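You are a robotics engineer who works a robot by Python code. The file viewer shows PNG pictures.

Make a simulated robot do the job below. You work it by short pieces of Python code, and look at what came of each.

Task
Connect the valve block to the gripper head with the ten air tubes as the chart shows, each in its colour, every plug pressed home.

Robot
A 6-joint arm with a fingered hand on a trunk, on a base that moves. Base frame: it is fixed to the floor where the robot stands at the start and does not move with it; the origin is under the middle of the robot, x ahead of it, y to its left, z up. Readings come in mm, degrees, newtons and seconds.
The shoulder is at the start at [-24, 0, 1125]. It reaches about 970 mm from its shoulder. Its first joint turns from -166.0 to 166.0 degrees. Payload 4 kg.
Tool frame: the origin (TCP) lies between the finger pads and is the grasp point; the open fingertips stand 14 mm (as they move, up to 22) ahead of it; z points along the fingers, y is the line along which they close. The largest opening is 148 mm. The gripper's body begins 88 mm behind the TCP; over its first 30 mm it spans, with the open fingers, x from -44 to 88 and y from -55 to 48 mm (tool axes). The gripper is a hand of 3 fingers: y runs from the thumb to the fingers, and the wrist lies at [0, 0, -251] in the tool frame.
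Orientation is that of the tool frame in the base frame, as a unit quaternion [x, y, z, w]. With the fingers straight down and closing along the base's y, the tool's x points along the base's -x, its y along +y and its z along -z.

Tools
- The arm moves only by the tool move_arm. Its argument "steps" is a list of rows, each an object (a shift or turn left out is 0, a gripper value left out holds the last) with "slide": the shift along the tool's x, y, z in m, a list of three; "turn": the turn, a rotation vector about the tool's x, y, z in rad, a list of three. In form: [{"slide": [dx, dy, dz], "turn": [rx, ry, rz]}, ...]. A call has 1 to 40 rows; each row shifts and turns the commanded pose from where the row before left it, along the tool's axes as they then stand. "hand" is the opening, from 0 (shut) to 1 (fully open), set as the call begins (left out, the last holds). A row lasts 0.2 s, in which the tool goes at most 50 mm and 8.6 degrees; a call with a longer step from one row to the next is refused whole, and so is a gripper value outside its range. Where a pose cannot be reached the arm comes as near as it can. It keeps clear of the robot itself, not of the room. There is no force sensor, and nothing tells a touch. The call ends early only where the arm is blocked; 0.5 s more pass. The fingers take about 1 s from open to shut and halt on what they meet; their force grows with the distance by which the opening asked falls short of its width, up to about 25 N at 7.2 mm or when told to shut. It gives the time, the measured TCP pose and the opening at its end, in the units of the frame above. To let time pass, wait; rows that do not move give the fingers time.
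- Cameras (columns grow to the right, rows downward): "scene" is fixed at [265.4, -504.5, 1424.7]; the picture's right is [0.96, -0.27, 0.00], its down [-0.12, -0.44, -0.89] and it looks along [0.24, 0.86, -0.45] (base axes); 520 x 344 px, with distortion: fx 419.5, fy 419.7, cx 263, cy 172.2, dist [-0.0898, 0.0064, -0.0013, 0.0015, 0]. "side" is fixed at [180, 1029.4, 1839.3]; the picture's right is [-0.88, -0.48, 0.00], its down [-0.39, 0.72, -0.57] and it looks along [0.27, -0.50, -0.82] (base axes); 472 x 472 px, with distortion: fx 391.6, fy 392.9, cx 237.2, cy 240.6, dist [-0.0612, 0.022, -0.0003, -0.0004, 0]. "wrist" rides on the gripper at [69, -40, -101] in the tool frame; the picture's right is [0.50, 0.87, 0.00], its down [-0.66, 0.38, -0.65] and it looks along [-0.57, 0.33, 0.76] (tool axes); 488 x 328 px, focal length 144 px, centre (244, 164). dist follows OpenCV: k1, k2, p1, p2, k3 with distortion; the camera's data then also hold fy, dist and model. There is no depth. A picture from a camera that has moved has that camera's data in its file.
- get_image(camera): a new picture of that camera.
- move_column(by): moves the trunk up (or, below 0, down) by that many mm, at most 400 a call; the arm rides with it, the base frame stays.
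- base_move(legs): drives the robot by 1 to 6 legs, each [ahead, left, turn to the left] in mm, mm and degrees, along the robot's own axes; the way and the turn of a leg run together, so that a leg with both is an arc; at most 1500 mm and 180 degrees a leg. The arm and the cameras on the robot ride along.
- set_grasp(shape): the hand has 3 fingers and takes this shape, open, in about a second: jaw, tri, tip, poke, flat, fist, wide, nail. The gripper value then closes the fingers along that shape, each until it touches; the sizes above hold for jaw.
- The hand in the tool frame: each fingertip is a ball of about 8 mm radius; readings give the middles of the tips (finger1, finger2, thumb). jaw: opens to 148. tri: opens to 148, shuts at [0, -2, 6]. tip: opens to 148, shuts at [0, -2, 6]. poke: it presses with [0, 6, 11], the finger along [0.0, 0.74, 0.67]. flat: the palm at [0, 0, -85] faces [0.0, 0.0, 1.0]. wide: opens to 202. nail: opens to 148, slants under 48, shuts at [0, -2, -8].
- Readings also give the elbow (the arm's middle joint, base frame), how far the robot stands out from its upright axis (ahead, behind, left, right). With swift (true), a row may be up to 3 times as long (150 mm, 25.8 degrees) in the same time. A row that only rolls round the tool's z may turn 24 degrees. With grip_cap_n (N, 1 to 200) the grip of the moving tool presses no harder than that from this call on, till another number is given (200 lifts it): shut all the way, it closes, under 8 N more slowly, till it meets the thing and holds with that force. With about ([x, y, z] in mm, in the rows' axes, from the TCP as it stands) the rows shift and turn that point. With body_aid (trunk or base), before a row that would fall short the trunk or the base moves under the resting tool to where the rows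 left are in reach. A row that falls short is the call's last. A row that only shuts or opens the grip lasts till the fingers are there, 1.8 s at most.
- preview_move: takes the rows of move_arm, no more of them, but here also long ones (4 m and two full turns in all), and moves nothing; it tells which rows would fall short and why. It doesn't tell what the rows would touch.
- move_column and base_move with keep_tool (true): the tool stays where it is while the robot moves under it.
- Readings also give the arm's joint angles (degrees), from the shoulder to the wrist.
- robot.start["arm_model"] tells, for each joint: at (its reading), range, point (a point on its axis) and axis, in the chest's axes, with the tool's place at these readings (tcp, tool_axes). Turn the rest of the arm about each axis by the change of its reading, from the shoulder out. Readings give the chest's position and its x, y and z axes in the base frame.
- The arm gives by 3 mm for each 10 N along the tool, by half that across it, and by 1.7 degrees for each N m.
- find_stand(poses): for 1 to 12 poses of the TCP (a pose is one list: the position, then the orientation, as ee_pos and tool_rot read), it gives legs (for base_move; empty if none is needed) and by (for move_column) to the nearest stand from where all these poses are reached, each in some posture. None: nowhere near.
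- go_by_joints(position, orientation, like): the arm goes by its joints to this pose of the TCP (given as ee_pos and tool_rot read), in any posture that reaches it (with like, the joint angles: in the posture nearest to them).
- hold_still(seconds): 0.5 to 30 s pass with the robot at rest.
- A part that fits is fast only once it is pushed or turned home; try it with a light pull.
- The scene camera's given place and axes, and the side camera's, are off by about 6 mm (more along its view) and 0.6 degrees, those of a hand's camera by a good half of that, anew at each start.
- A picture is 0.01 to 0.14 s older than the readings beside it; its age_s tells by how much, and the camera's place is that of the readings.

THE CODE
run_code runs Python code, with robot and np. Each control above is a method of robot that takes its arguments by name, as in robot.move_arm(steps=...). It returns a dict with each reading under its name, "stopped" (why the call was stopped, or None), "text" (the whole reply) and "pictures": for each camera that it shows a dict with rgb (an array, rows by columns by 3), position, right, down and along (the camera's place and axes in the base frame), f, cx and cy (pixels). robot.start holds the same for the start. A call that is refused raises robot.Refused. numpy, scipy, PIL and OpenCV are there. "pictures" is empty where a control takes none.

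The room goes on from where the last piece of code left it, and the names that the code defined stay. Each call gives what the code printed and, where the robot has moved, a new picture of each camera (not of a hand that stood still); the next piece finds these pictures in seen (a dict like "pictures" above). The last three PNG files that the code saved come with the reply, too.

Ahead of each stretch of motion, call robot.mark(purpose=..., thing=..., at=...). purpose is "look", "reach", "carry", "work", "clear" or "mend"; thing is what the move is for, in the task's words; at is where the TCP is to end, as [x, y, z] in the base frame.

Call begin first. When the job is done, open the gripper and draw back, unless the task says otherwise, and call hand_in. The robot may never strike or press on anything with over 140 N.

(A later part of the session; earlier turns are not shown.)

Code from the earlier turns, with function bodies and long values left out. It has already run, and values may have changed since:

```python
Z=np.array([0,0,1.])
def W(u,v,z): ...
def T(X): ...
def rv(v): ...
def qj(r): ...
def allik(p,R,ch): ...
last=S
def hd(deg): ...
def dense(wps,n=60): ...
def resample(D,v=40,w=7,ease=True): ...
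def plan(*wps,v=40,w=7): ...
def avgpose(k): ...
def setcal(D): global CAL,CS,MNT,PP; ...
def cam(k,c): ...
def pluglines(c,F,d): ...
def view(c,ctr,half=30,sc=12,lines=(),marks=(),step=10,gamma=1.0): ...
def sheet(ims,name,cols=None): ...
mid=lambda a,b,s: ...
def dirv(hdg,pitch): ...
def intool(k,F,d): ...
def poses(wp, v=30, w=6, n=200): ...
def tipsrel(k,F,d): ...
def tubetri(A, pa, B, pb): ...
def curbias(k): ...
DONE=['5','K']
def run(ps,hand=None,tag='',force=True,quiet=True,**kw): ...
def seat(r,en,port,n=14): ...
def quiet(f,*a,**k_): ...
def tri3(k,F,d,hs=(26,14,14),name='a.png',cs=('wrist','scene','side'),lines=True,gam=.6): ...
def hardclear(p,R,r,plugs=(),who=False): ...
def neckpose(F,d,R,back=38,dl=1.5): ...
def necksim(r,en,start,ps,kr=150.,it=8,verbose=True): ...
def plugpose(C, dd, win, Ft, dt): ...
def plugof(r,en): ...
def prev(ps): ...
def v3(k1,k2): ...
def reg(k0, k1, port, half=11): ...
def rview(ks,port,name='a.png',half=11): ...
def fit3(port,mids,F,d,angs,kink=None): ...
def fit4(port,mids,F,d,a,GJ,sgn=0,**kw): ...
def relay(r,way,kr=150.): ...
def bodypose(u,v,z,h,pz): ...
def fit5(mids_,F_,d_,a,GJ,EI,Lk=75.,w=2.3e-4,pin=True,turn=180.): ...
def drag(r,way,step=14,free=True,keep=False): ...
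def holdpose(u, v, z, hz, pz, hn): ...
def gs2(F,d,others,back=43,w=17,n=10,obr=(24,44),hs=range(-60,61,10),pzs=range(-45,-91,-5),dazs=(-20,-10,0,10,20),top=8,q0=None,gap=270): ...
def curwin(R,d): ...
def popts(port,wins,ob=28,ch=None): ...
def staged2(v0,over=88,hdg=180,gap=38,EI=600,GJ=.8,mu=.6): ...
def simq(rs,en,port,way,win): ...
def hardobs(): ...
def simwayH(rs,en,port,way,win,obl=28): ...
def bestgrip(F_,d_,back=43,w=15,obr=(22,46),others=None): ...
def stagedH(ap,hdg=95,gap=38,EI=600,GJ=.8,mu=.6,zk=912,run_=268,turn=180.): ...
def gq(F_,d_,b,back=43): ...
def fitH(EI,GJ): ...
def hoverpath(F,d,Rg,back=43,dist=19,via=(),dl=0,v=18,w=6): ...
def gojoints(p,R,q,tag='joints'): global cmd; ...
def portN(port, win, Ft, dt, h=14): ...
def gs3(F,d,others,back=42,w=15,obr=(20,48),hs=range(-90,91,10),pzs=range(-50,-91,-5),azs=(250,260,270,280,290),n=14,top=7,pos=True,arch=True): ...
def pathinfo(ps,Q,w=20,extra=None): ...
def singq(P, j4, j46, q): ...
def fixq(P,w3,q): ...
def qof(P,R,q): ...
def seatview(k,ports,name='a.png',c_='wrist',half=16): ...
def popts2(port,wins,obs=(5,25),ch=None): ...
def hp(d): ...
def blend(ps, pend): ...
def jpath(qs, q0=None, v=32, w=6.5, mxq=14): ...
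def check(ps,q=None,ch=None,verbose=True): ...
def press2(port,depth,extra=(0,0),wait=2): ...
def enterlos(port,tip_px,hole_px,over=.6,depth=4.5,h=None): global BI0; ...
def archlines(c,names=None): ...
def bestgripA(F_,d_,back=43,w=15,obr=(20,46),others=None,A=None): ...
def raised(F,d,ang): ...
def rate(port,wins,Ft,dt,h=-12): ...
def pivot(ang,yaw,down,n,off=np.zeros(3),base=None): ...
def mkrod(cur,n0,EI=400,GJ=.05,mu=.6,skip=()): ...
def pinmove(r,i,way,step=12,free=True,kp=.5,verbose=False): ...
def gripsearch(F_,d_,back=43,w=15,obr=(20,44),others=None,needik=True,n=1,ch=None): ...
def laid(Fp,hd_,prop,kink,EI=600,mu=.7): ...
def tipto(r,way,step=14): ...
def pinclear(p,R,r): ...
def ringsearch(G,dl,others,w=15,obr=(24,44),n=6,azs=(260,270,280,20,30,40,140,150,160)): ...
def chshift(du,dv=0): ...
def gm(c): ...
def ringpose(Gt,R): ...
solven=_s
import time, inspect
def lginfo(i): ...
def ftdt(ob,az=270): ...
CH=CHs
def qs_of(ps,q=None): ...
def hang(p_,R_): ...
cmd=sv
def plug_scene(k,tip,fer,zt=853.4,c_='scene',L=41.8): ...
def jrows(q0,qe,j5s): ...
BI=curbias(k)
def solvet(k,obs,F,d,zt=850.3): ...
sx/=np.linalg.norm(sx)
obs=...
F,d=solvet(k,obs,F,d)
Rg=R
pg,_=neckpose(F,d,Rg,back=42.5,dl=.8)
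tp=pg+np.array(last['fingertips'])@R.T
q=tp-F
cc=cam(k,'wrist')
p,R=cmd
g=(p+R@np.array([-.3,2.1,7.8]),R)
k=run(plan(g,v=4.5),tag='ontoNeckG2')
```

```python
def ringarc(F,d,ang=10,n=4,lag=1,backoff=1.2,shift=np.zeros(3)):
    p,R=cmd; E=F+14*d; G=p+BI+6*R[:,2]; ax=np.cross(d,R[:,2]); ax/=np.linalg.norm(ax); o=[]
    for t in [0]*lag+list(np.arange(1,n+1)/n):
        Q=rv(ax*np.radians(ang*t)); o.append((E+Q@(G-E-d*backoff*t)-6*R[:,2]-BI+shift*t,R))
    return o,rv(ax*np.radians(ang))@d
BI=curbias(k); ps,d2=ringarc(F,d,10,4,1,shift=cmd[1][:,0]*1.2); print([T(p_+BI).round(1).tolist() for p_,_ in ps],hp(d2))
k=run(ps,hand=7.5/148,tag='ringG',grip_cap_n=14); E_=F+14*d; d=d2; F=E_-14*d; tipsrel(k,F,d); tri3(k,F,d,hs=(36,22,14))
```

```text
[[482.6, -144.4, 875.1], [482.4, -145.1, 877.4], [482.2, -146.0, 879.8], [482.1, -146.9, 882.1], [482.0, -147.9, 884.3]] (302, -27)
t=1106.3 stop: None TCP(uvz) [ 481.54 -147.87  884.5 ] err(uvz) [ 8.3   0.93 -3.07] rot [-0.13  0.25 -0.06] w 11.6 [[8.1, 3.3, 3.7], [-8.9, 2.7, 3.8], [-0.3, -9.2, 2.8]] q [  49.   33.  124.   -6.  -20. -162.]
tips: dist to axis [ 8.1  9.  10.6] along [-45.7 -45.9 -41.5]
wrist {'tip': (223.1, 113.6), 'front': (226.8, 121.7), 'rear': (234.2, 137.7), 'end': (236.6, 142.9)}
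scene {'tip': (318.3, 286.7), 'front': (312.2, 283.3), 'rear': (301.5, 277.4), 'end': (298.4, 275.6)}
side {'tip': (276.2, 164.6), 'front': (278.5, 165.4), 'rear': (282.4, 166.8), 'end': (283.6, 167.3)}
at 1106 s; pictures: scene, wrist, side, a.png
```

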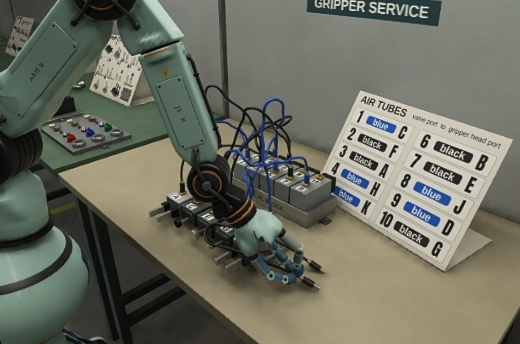

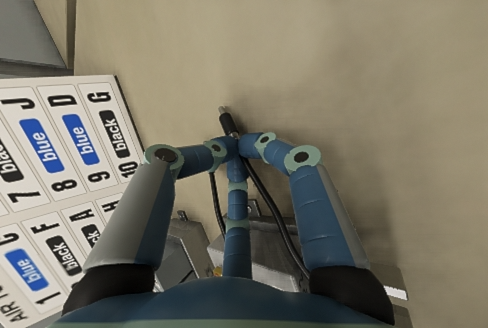

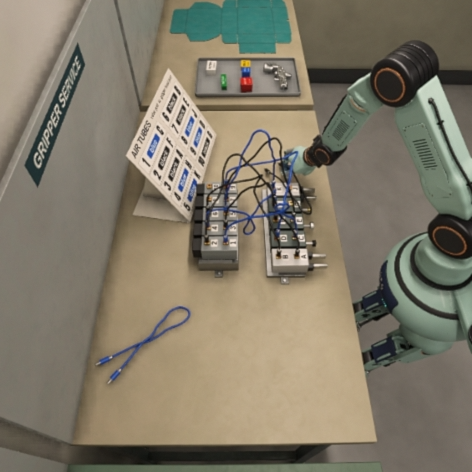

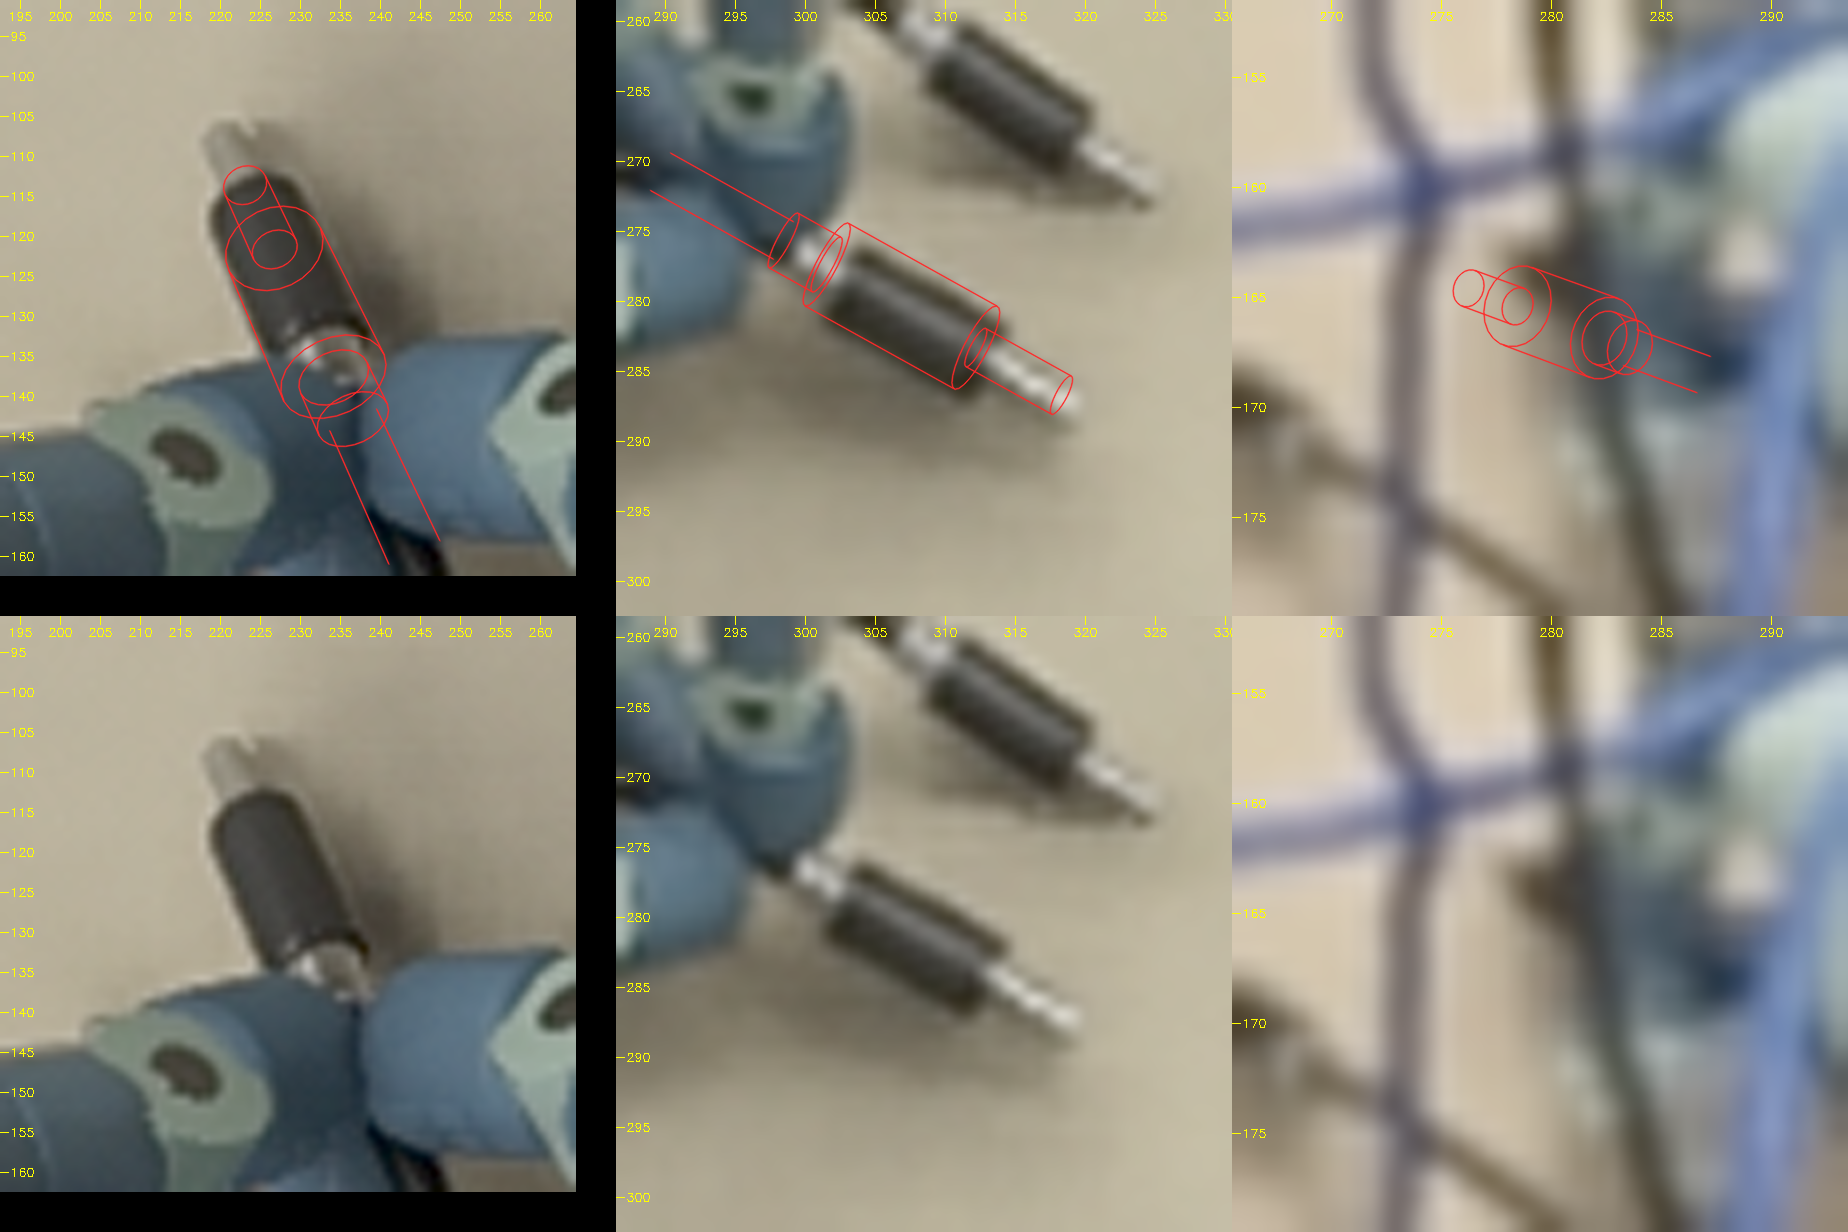

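```python
obs=[('wrist','tip',(220.8,108.3)),('wrist','front',(224.7,117)),('wrist','rear',(232.4,133.5)),('scene','tip',(319.1,287.5)),('scene','front',(313.1,284.2)),('scene','rear',(302.6,278.4)),('scene','end',(299.4,276.6))]
F,d=solven(k,obs,F,d); print(T(F+14*d).round(1),hp(d)); Ft,dt=intool(k,F,d); tipsrel(k,F,d)
rate('G',(330,345,0,15,30,45,60),Ft,dt); rate('G',(330,345,0,15,30,45,60),Ft,dt,h=16)
sheet([view(cam(k,'wrist'),(250,190),90,5,gamma=.6,step=20),view(cam(k,'side'),(295,190),40,11,gamma=.7,step=10)],'a.png',2)
```

```text
res [ 0.9  0.1  0.9 -0.5  1.1 -0.   1.7 -0.2  0.9 -0.6 -0.2 -1.2  0.1 -0.9  1.   1.2  0.5] back 45.9
[ 507.6 -198.2  855.6] (300, -25)
in tool F [  5.46 -20.9   44.6 ] d [ 0.06 -0.45  0.89] a' 63 az -83
tips: dist to axis [ 6.2 11.9  9.1] along [-47.2 -47.8 -42.8]
330 {'7E': (6, 63)} (28.8, 'plugH', 'f0.0') [[38, 9, 138, 89, 8, -102], [38, 9, 138, -91, -8, 78]]
345 {'7E': (7, 72)} (29.7, 'G', 'f2.0') [[43, 10, 137, 80, 17, -110], [43, 10, 137, -100, -17, 70]]
0 {} (29.5, 'G', 'f2.0') [[47, 12, 133, 71, 26, -118], [47, 12, 133, -109, -26, 62]]
15 {'9D': (6, 28)} (29.1, 'G', 'f2.0') [[50, 15, 129, 61, 35, -125], [50, 15, 129, -119, -35, 55]]
30 {'9D': (-1, 19)} (26.0, 'plugH', 'f1.0') [[51, 18, 123, 53, 42, -131], [51, 18, 123, -127, -42, 49]]
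45 {'9D': (-13, 9)} (23.6, 'plugH', 'f1.0') [[51, 21, 117, 45, 50, -138], [51, 21, 117, -135, -50, 42]]
60 {'9D': (-26, -1)} (23.0, 'plugH', 'f1.0') [[50, 25, 112, 38, 56, -145], [50, 25, 112, -142, -56, 35]]
330 {'7E': (2, 70), '9D': (0, 53)} (47.5, 'plugH', 'f0.0') [[39, 4, 137, 56, 10, -69], [39, 4, 137, -124, -10, 111]]
345 {'7E': (8, 78), '9D': (7, 50)} (49.9, 'plugH', 'f0.0') [[44, 6, 135, 65, 19, -95], [44, 6, 135, -115, -19, 85]]
0 {'9D': (3, 45)} (52.8, 'plugH', 'f1.0') [[48, 8, 132, 62, 29, -108], [48, 8, 132, -118, -29, 72]]
15 {'9D': (-3, 39)} (49.3, 'plugH', 'f1.0') [[50, 12, 128, 56, 37, -118], [50, 12, 128, -124, -37, 62]]
30 {'9D': (-10, 31)} (46.6, 'plugH', 'f1.0') [[52, 15, 122, 49, 45, -127], [52, 15, 122, -131, -45, 53]]
45 {'9D': (-14, 24)} (45.0, 'plugH', 'f1.0') [[51, 18, 116, 43, 53, -134], [51, 18, 116, -137, -53, 46]]
60 {'9D': (-25, 17)} (44.6, 'plugH', 'f1.0') [[50, 22, 111, 37, 59, -142], [50, 22, 111, -143, -59, 38]]
at 1106 s; pictures: a.png
```

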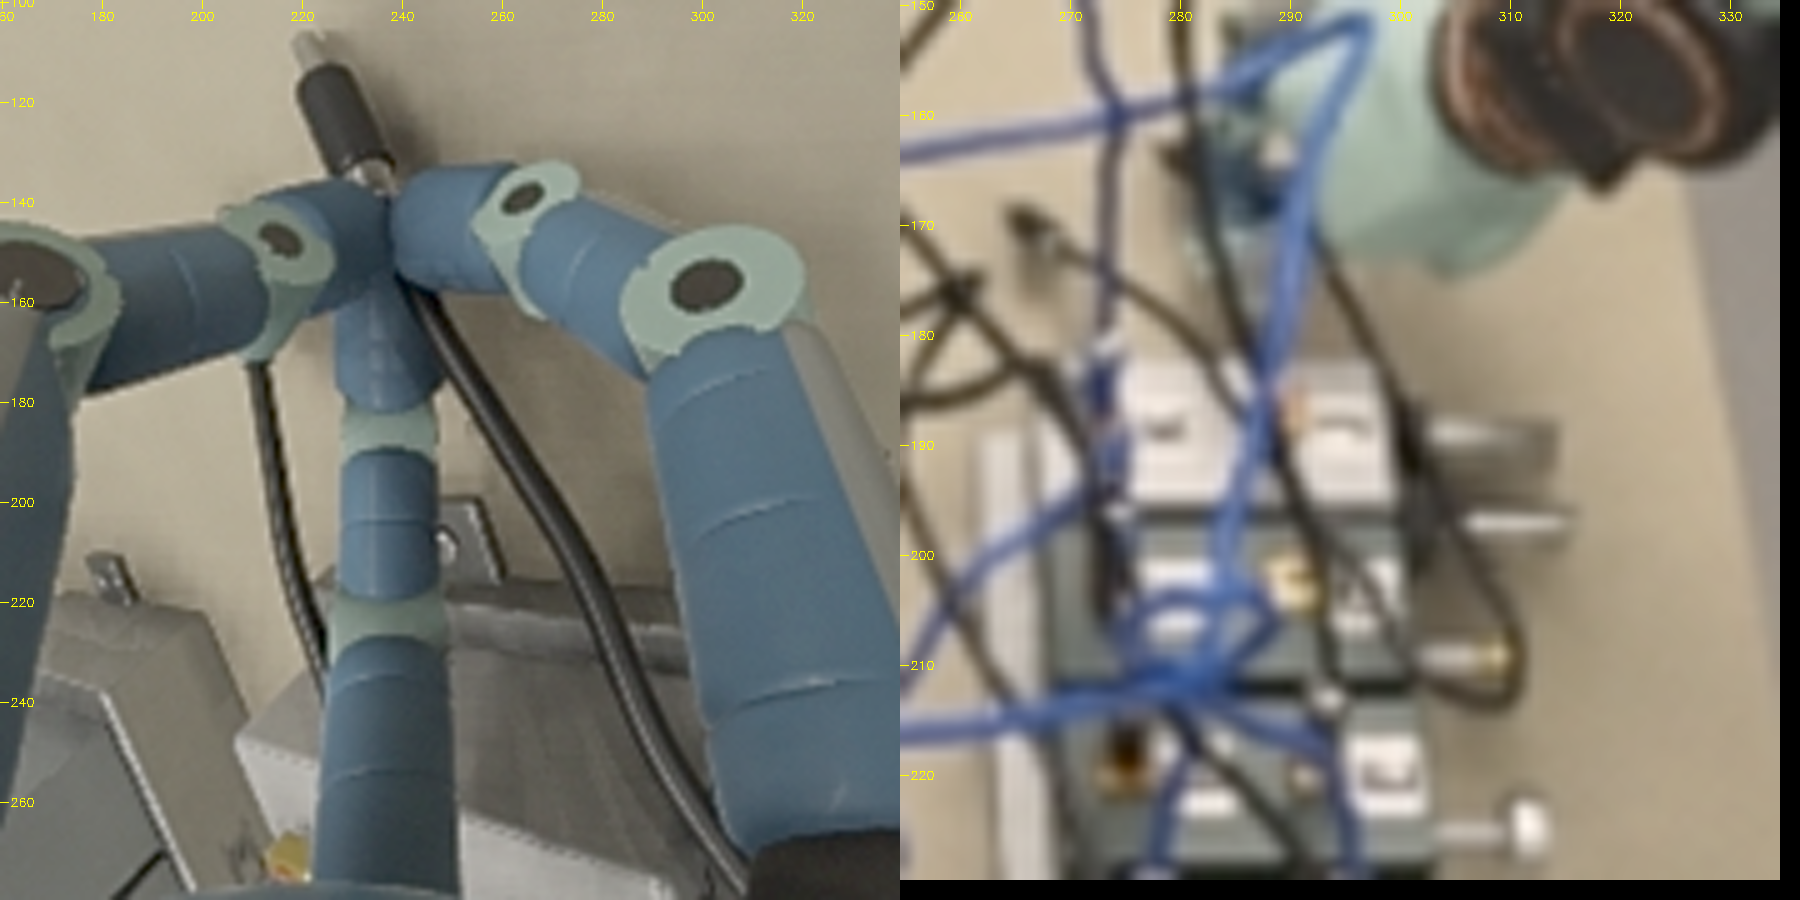

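```python
cur=np.array([[507,-198,855],[484,-158,877],[462,-100,890],[445,-45,894],[425,10,895],[412,45,898],[420,72,905],[445,68,912],[465,35,912],[490,-5,912],[508,-45,910],[522,-100,895],[535,-145,875],[552,-176,853.5]],float)
rs=mkrod(cur,T(hd(30)),EI=680,GJ=.8)
rs.hand=np.vstack([rs.hand,[[486,-32,908,9],[486,32,908,9]]])
for _ in range(12): rs.relax(8)
print(rs.X()[::3].round().astype(int).tolist()); print([ (T(a).round(),hp(b)) for a,b in (plugof(rs,0),plugof(rs,1))])
p0,R0=avgpose(k)
def trial(way,win):
    wp=[plugpose(W(*w[:3]),dirv(w[3],w[4]),w[5],Ft,dt) for w in way]+[portN('G',win,Ft,dt,h=16),portN('G',win,Ft,dt,h=0)]
    ps=resample(dense([(p0,R0)]+wp),22,7)
    r,Xs=necksim(rs,0,(p0,R0),ps,verbose=False); X=Xs[-1]; print(win,'held: kink',X[14].round(),'free tip',X[-1].round())
    r=quiet(seat,r,0,'G'); F2,d2=plugof(r,1); print('    free',T(F2).round(),hp(d2),'kink',r.X()[14].round(),r.X()[4::4].round().astype(int).tolist()); return r,Xs
t0=time.time()
for win in (0,30):
    trial([(475,-140,895,300,-45,100),(455,-60,935,290,-70,55)],win); print(time.time()-t0)
```

```text
[[506, -200, 853], [472, -126, 865], [451, -75, 879], [435, -22, 892], [419, 31, 902], [449, 59, 920], [478, 12, 919], [503, -39, 912], [524, -88, 895], [541, -137, 872]]
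[(array([ 501., -187.,  855.]), (295, -8)), (array([ 550., -164.,  859.]), (288, -24))]
0 held: kink [523. 101. 909.] free tip [ 539. -168.  853.]
    free [ 522. -163.  856.] (249, -12) kink [654.  53. 944.] [[507, 25, 996], [578, 19, 1008], [640, 45, 976], [635, 33, 922], [589, -23, 905], [554, -85, 878], [517, -176, 853]]
4.1165430545806885
30 held: kink [507. 103. 909.] free tip [ 541. -167.  853.]
    free [ 521. -161.  856.] (251, -14) kink [656.  51. 944.] [[508, 25, 995], [579, 20, 1007], [644, 42, 976], [633, 35, 923], [585, -20, 907], [550, -82, 881], [516, -173, 853]]
7.095183610916138
at 1106 s; pictures: none, as the robot has not moved
```

```python
BI=curbias(k); q0=qj(last)
def qsol(p_,R_,sign):
    qs=[q for q in allik(p_,R_,CH) if q[4]*sign>0]; return qs[0] if qs else None
for w in [(490,-165,880,300,-42,112),(470,-120,912,300,-58,100),(455,-60,938,290,-75,70),(465,-10,945,280,-86,45)]:
    p_,R_=plugpose(W(*w[:3]),dirv(w[3],w[4]),w[5],Ft,dt); print(w,hp(R_[:,2]),[q.round().astype(int).tolist() for q in allik(p_,R_,CH)])
pe,Re_=portN('G',35,Ft,dt,h=15); print([q.round().astype(int).tolist() for q in allik(pe,Re_,CH)],q0.round())
```

```text
(490, -165, 880, 300, -42, 112) (310, -69) [[51, 28, 115, 29, 12, 163], [51, 28, 115, -151, -12, -17]]
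(470, -120, 912, 300, -58, 100) (355, -79) [[54, 24, 110, 25, 37, 177], [54, 24, 110, -155, -37, -3]]
(455, -60, 938, 290, -75, 70) (40, -72) [[57, 22, 110, 32, 51, -158], [57, 22, 110, -148, -51, 22]]
(465, -10, 945, 280, -86, 45) (38, -65) [[56, 19, 116, 41, 52, -138], [56, 19, 116, -139, -52, 42]]
[[52, 16, 120, 47, 48, -129], [52, 16, 120, -133, -48, 51]] [  49.   33.  124.   -6.  -20. -162.]
at 1106 s; pictures: none, as the robot has not moved
```

```python
qe=qsol(pe,Re_,1)
def plugtrack(ps,st=1):
    print('plug',[(tuple(T(p_+BI+R_@Ft).round().astype(int).tolist()),hp(R_@dt)) for p_,R_ in ps[::st]])
pj,Qj=jpath([[50,29.5,118,-5,2,-161],[53.5,24,112,6,30,-158],[56,20.5,111,29,48,-147],qe],v=24,w=5.5)
pj=blend(pj,(pe-BI,Re_)); print(Qj.round().astype(int).tolist()); plugtrack(pj); pathinfo(pj,Qj,w=6); prev(pj)
```

```text
[[49, 32, 122, -6, -13, -162], [50, 31, 120, -5, -6, -161], [50, 30, 118, -5, 2, -161], [51, 28, 116, -4, 9, -161], [51, 27, 115, -2, 16, -160], [52, 26, 113, 1, 22, -159], [53, 25, 112, 4, 27, -159], [54, 24, 112, 7, 32, -158], [54, 23, 112, 10, 36, -156], [55, 23, 111, 14, 39, -155], [55, 22, 111, 17, 42, -153], [56, 22, 111, 20, 45, -152], [56, 21, 111, 24, 47, -150], [56, 21, 111, 28, 48, -148], [56, 20, 111, 31, 48, -145], [55, 19, 112, 35, 48, -143], [55, 19, 114, 38, 48, -140], [54, 18, 116, 41, 48, -137], [53, 17, 117, 43, 48, -134], [52, 17, 119, 45, 48, -132], [52, 16, 120, 47, 48, -129]]
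plug [((495, -188, 861), (299, -29)), ((486, -189, 864), (296, -33)), ((473, -187, 868), (293, -37)), ((460, -185, 876), (290, -40)), ((447, -181, 886), (286, -44)), ((437, -174, 895), (282, -47)), ((428, -163, 902), (279, -51)), ((421, -149, 907), (276, -55)), ((417, -133, 910), (273, -58)), ((416, -117, 913), (270, -62)), ((418, -102, 917), (268, -66)), ((423, -88, 922), (267, -69)), ((431, -76, 928), (267, -72)), ((442, -69, 935), (268, -74)), ((454, -64, 942), (271, -75)), ((464, -52, 945), (273, -77)), ((471, -35, 946), (274, -80)), ((477, -18, 945), (274, -83)), ((480, -1, 944), (274, -85)), ((483, 16, 943), (274, -88)), ((486, 32, 943), (283, -90))]
rows 21 hard [19, 24, 32, 40, 50, 58, 61, 60, 55, 50, 49, 51, 57, 61, 66, 64, 59, 57, 59, 51, 47]
tubes [30, 30, 33, 42, 53, 62, 63, 60, 56, 52, 48, 42, 34, 28, 24, 17, 7, -2, -11, -8, -8]
tcp [[477, -150, 887], [460, -151, 899], [440, -147, 921], [426, -133, 941], [418, -108, 953], [421, -83, 963], [434, -63, 976], [456, -53, 990], [472, -29, 995], [481, 0, 994], [487, 29, 992]]
preview: every row is in reach | fingertips at the last pose, as now bent (base frame): [[404.0, 270.0, 989.0], [420.0, 264.0, 990.0], [408.0, 257.0, 985.0]]
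at 1106 s; pictures: scene, wrist, side
```

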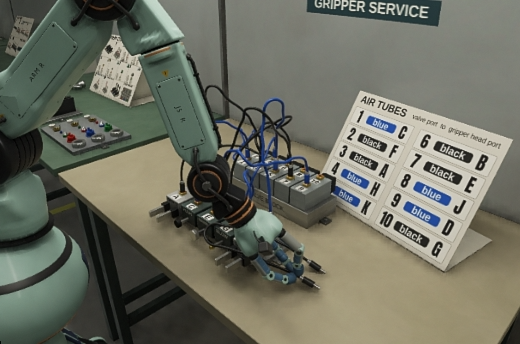

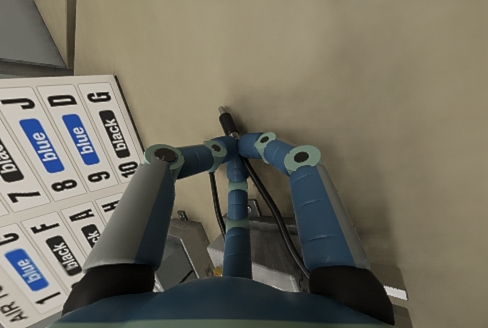

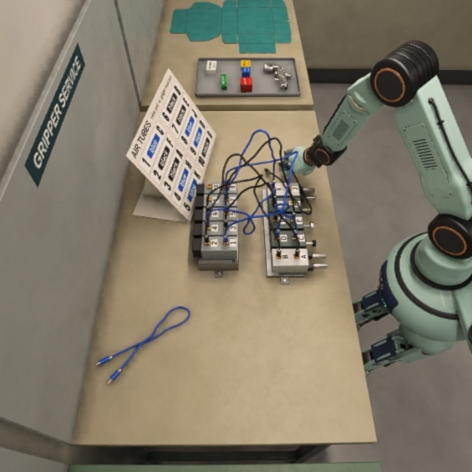

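```python
pj_=pj; pjA=[(p_+Z*min(3,1.5*(i+1))*(1 if i<10 else 0),R_) for i,(p_,R_) in enumerate(pj[:15])]
robot.mark(purpose='carry',thing='first plug of the black tube to port G',at=[float(x) for x in pe])
k=run(pjA,hand=3.5/148,tag='carryGa',grip_cap_n=14)
sheet([view(cam(k,'scene'),(255,225),90,5,gamma=.8,step=20),view(cam(k,'side'),(295,195),50,9,gamma=.7,step=10)],'a.png',2)
```

```text
t=1109.6 stop: None TCP(uvz) [456.71 -54.59 991.4 ] err(uvz) [ 8.87 -0.35 -2.18] rot [-0.12 -0.   -0.33] w 11.5 [[8.7, 2.3, 3.4], [-7.6, 3.2, 4.4], [-0.3, -9.2, 2.8]] q [  56.   20.  111.   32.   48. -145.]
at 1110 s; pictures: scene, wrist, side, a.png
```

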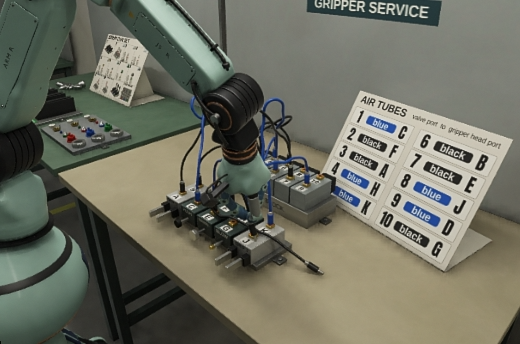

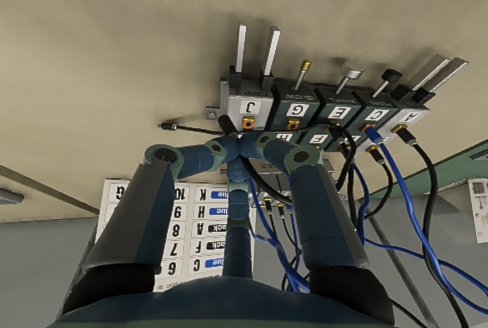

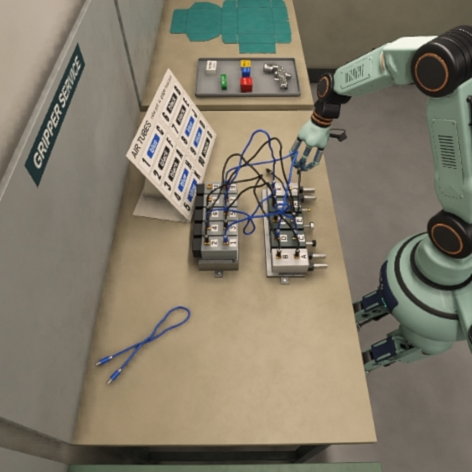

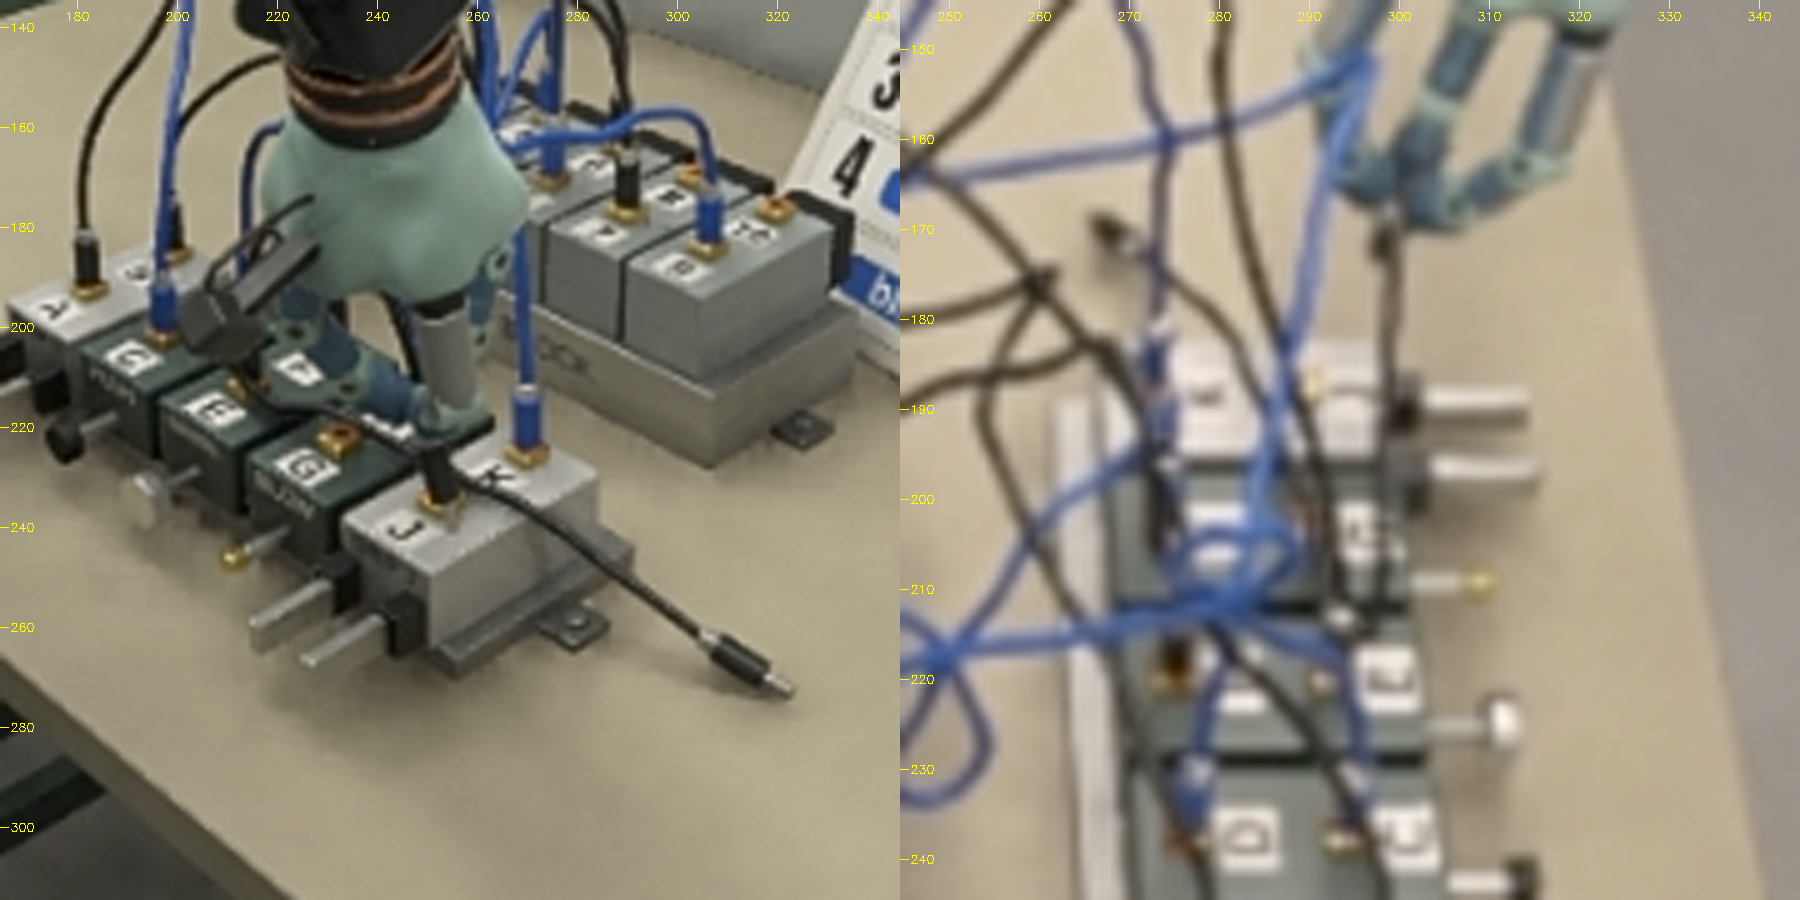

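```python
p,R=avgpose(k); F,d=p+R@Ft,R@dt
cc=cam(k,'wrist'); sheet([view(cc,(300,160),80,11,pluglines(cc,F,d),gamma=.6,step=10)],'a.png',1)
```

```text
at 1110 s; pictures: a.png
```

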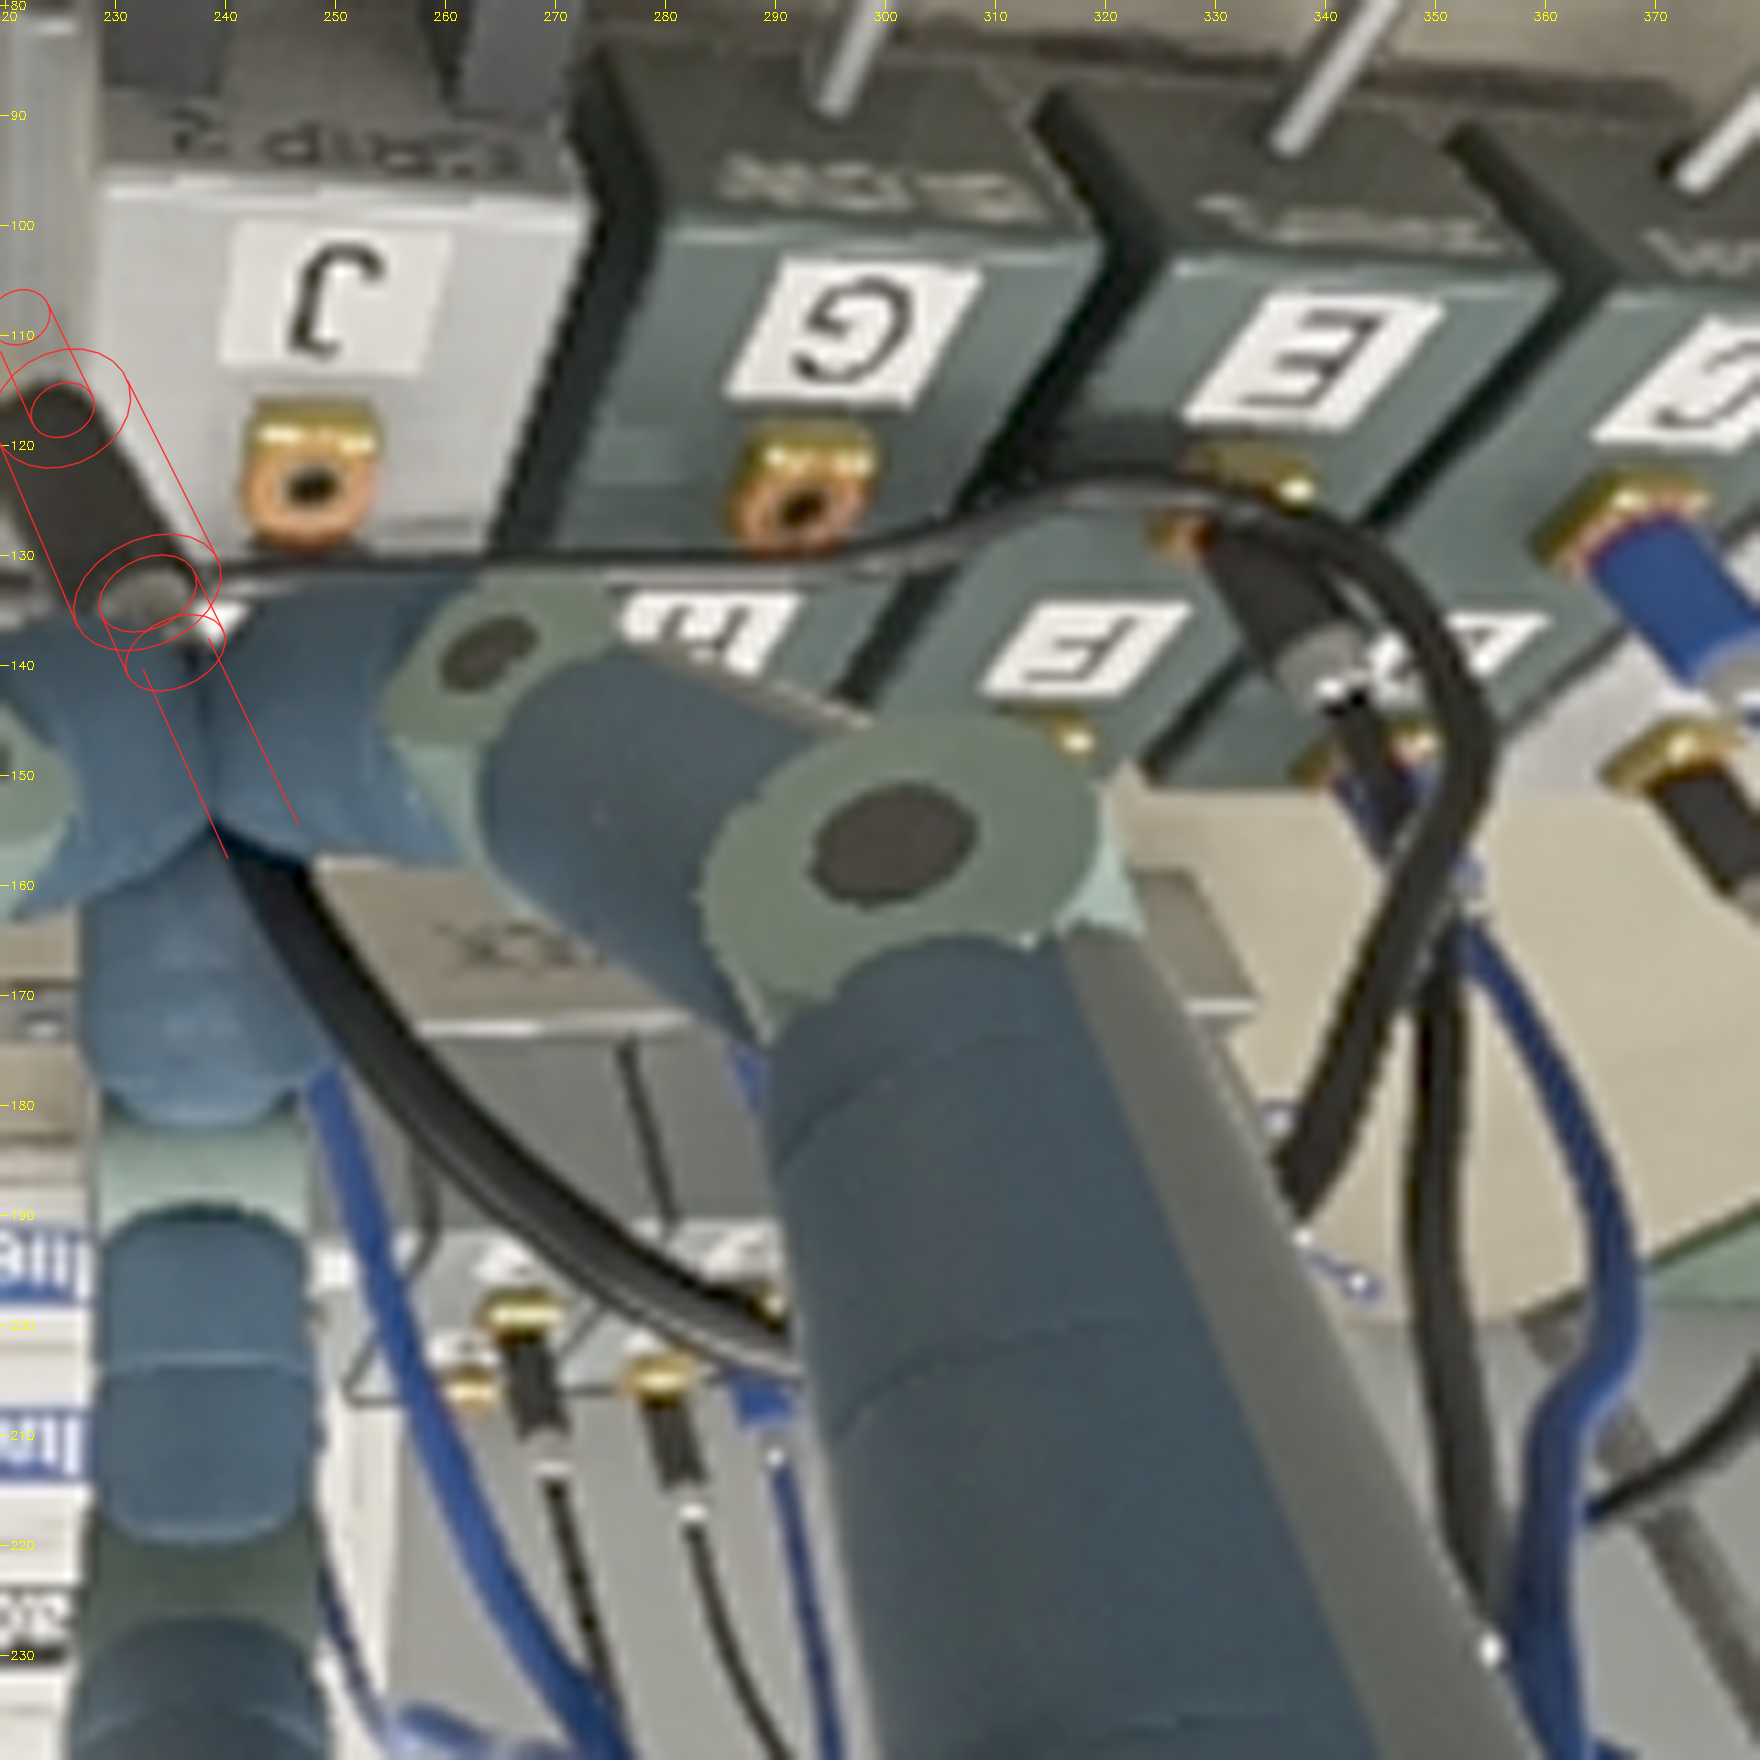

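```python
BI=curbias(k); pe,Re_=portN('G',48,Ft,dt,h=15)
ps=poses([((cmd[0]+pe-BI)/2+W(-4,0,4),mid(cmd[1],Re_,.6)),(pe-BI,Re_)],v=20,w=4); Ql=qs_of(ps); pathinfo(ps,Ql,w=6); plugtrack(ps)
k=run(ps,tag='overG'); p,R=avgpose(k); F,d=p+R@Ft,R@dt; tri3(k,F,d,hs=(30,18,14))
```

```text
rows 7 hard [66, 65, 65, 65, 54, 48, 46]
tubes [20, 10, 0, -13, -9, -15, -17]
tcp [[458, -48, 992], [466, -19, 995], [480, 15, 994], [487, 29, 992]]
plug [((456, -57, 943), (271, -77)), ((460, -41, 945), (270, -80)), ((464, -22, 946), (269, -83)), ((471, -3, 946), (268, -86)), ((479, 16, 944), (267, -88)), ((484, 27, 943), (266, -90)), ((486, 32, 943), (239, -90))]
t=1111.4 stop: None TCP(uvz) [486.16  30.37 993.3 ] err(uvz) [ 7.75  1.39 -1.73] rot [-0.02 -0.16  0.  ] w 11.5 [[8.7, 2.3, 3.4], [-7.6, 3.2, 4.4], [-0.3, -9.2, 2.8]] q [  51.   19.  116.   42.   54. -136.]
wrist {'tip': (221.2, 108.3), 'front': (225.2, 116.8), 'rear': (232.9, 133.5), 'end': (235.4, 138.9)}
scene {'tip': (231.6, 214.8), 'front': (231.3, 209.3), 'rear': (230.9, 199.7), 'end': (230.7, 196.8)}
side {'tip': (291.4, 199.3), 'front': (291.9, 196.3), 'rear': (292.9, 190.9), 'end': (293.2, 189.3)}
at 1111 s; pictures: scene, wrist, side, a.png
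```

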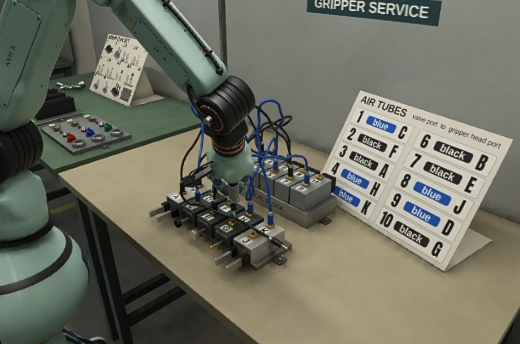

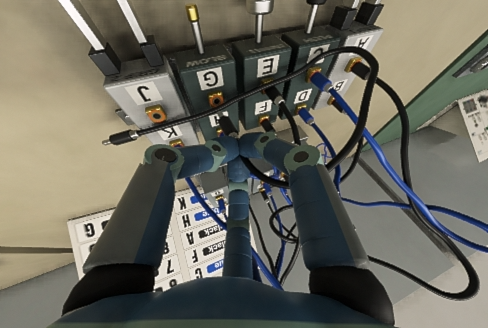

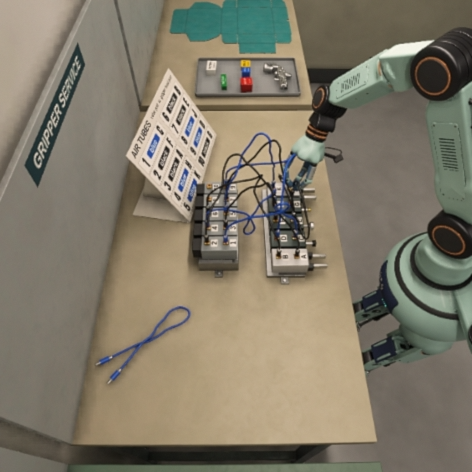

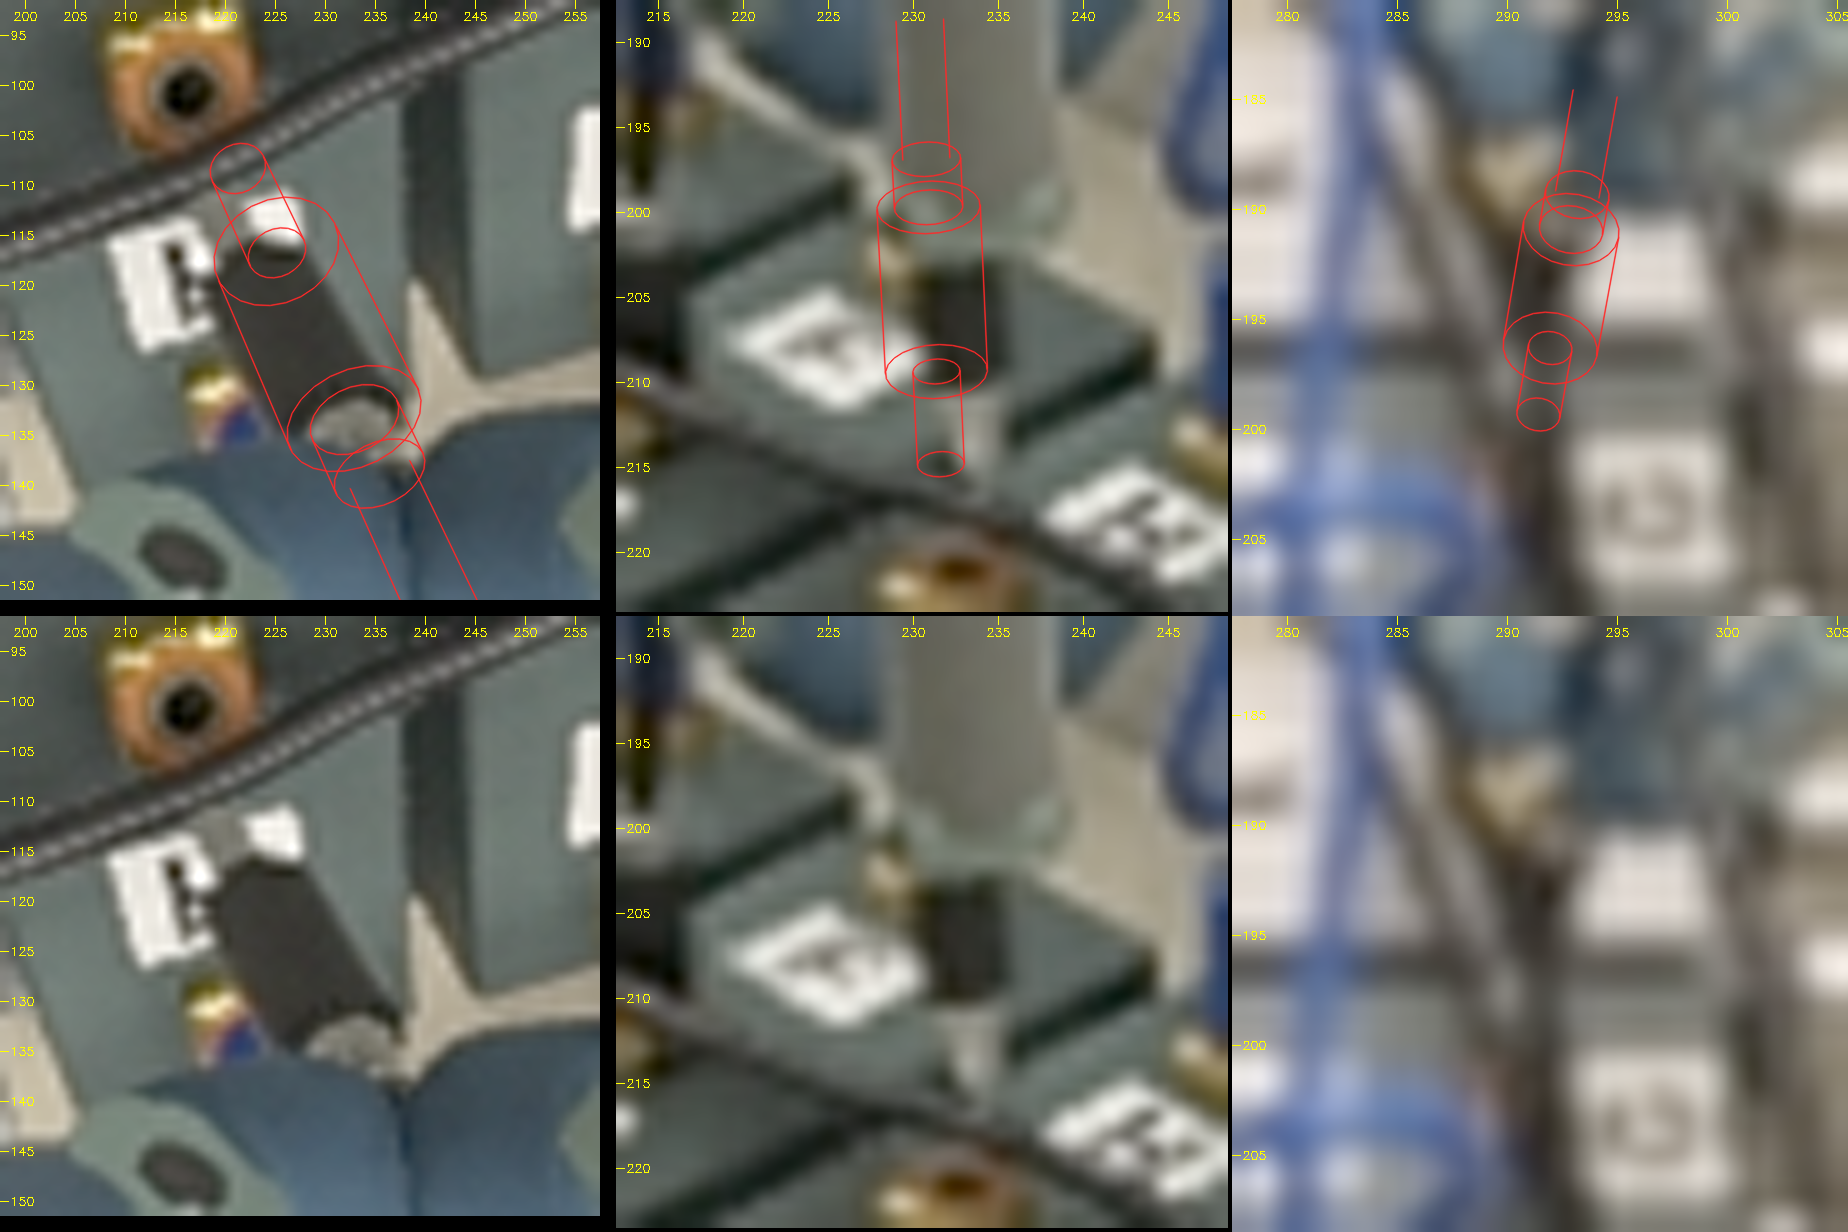

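```python
obs=[('wrist','front',(223.2,120.3)),('wrist','rear',(231.9,134.9)),('scene','tip',(233.4,215.4)),('scene','front',(233.1,209.8))]
F,d=solven(k,obs,F,d); print((T(F+14*d)-T(PP['G'])).round(1),T(d).round(2)); Ft,dt=intool(k,F,d)
cs_,cw_=cam(k,'scene'),cam(k,'wrist')
sheet([view(cs_,(245,222),50,9,gamma=.7,step=10),view(cw_,(190,110),90,5,gamma=.6,step=20)],'a.png',2)
Lr=tubetri(cs_,[(215,210.5),(222,214.3),(228,216),(233,217),(238,219),(245,222)],cw_,[(140,132),(170,123),(200,114.5),(215,109),(230,102.5),(255,91),(280,80),(300,70)])
```

```text
res [-0.2 -2.1 -0.5  0.5  1.  -1.1  0.2 -0.8  0.1 -1.2  0. ] back 46.7
[ 2.6 -1.2 15.2] [ 0.02 -0.05 -1.  ]
in tool F [  1.56 -21.46  45.69] d [ 0.02 -0.48  0.88] a' 62 az -88
(215, 210.5) [480.  86. 920.] 0.1
(222, 214.3) [490.  73. 911.] 0.2
(228, 216) [490.  53. 916.] 0.0
(233, 217) [488.  33. 923.] 0.1
(238, 219) [489.  17. 924.] 0.1
(245, 222) [485. -10. 931.] 0.1
at 1111 s; pictures: a.png
```

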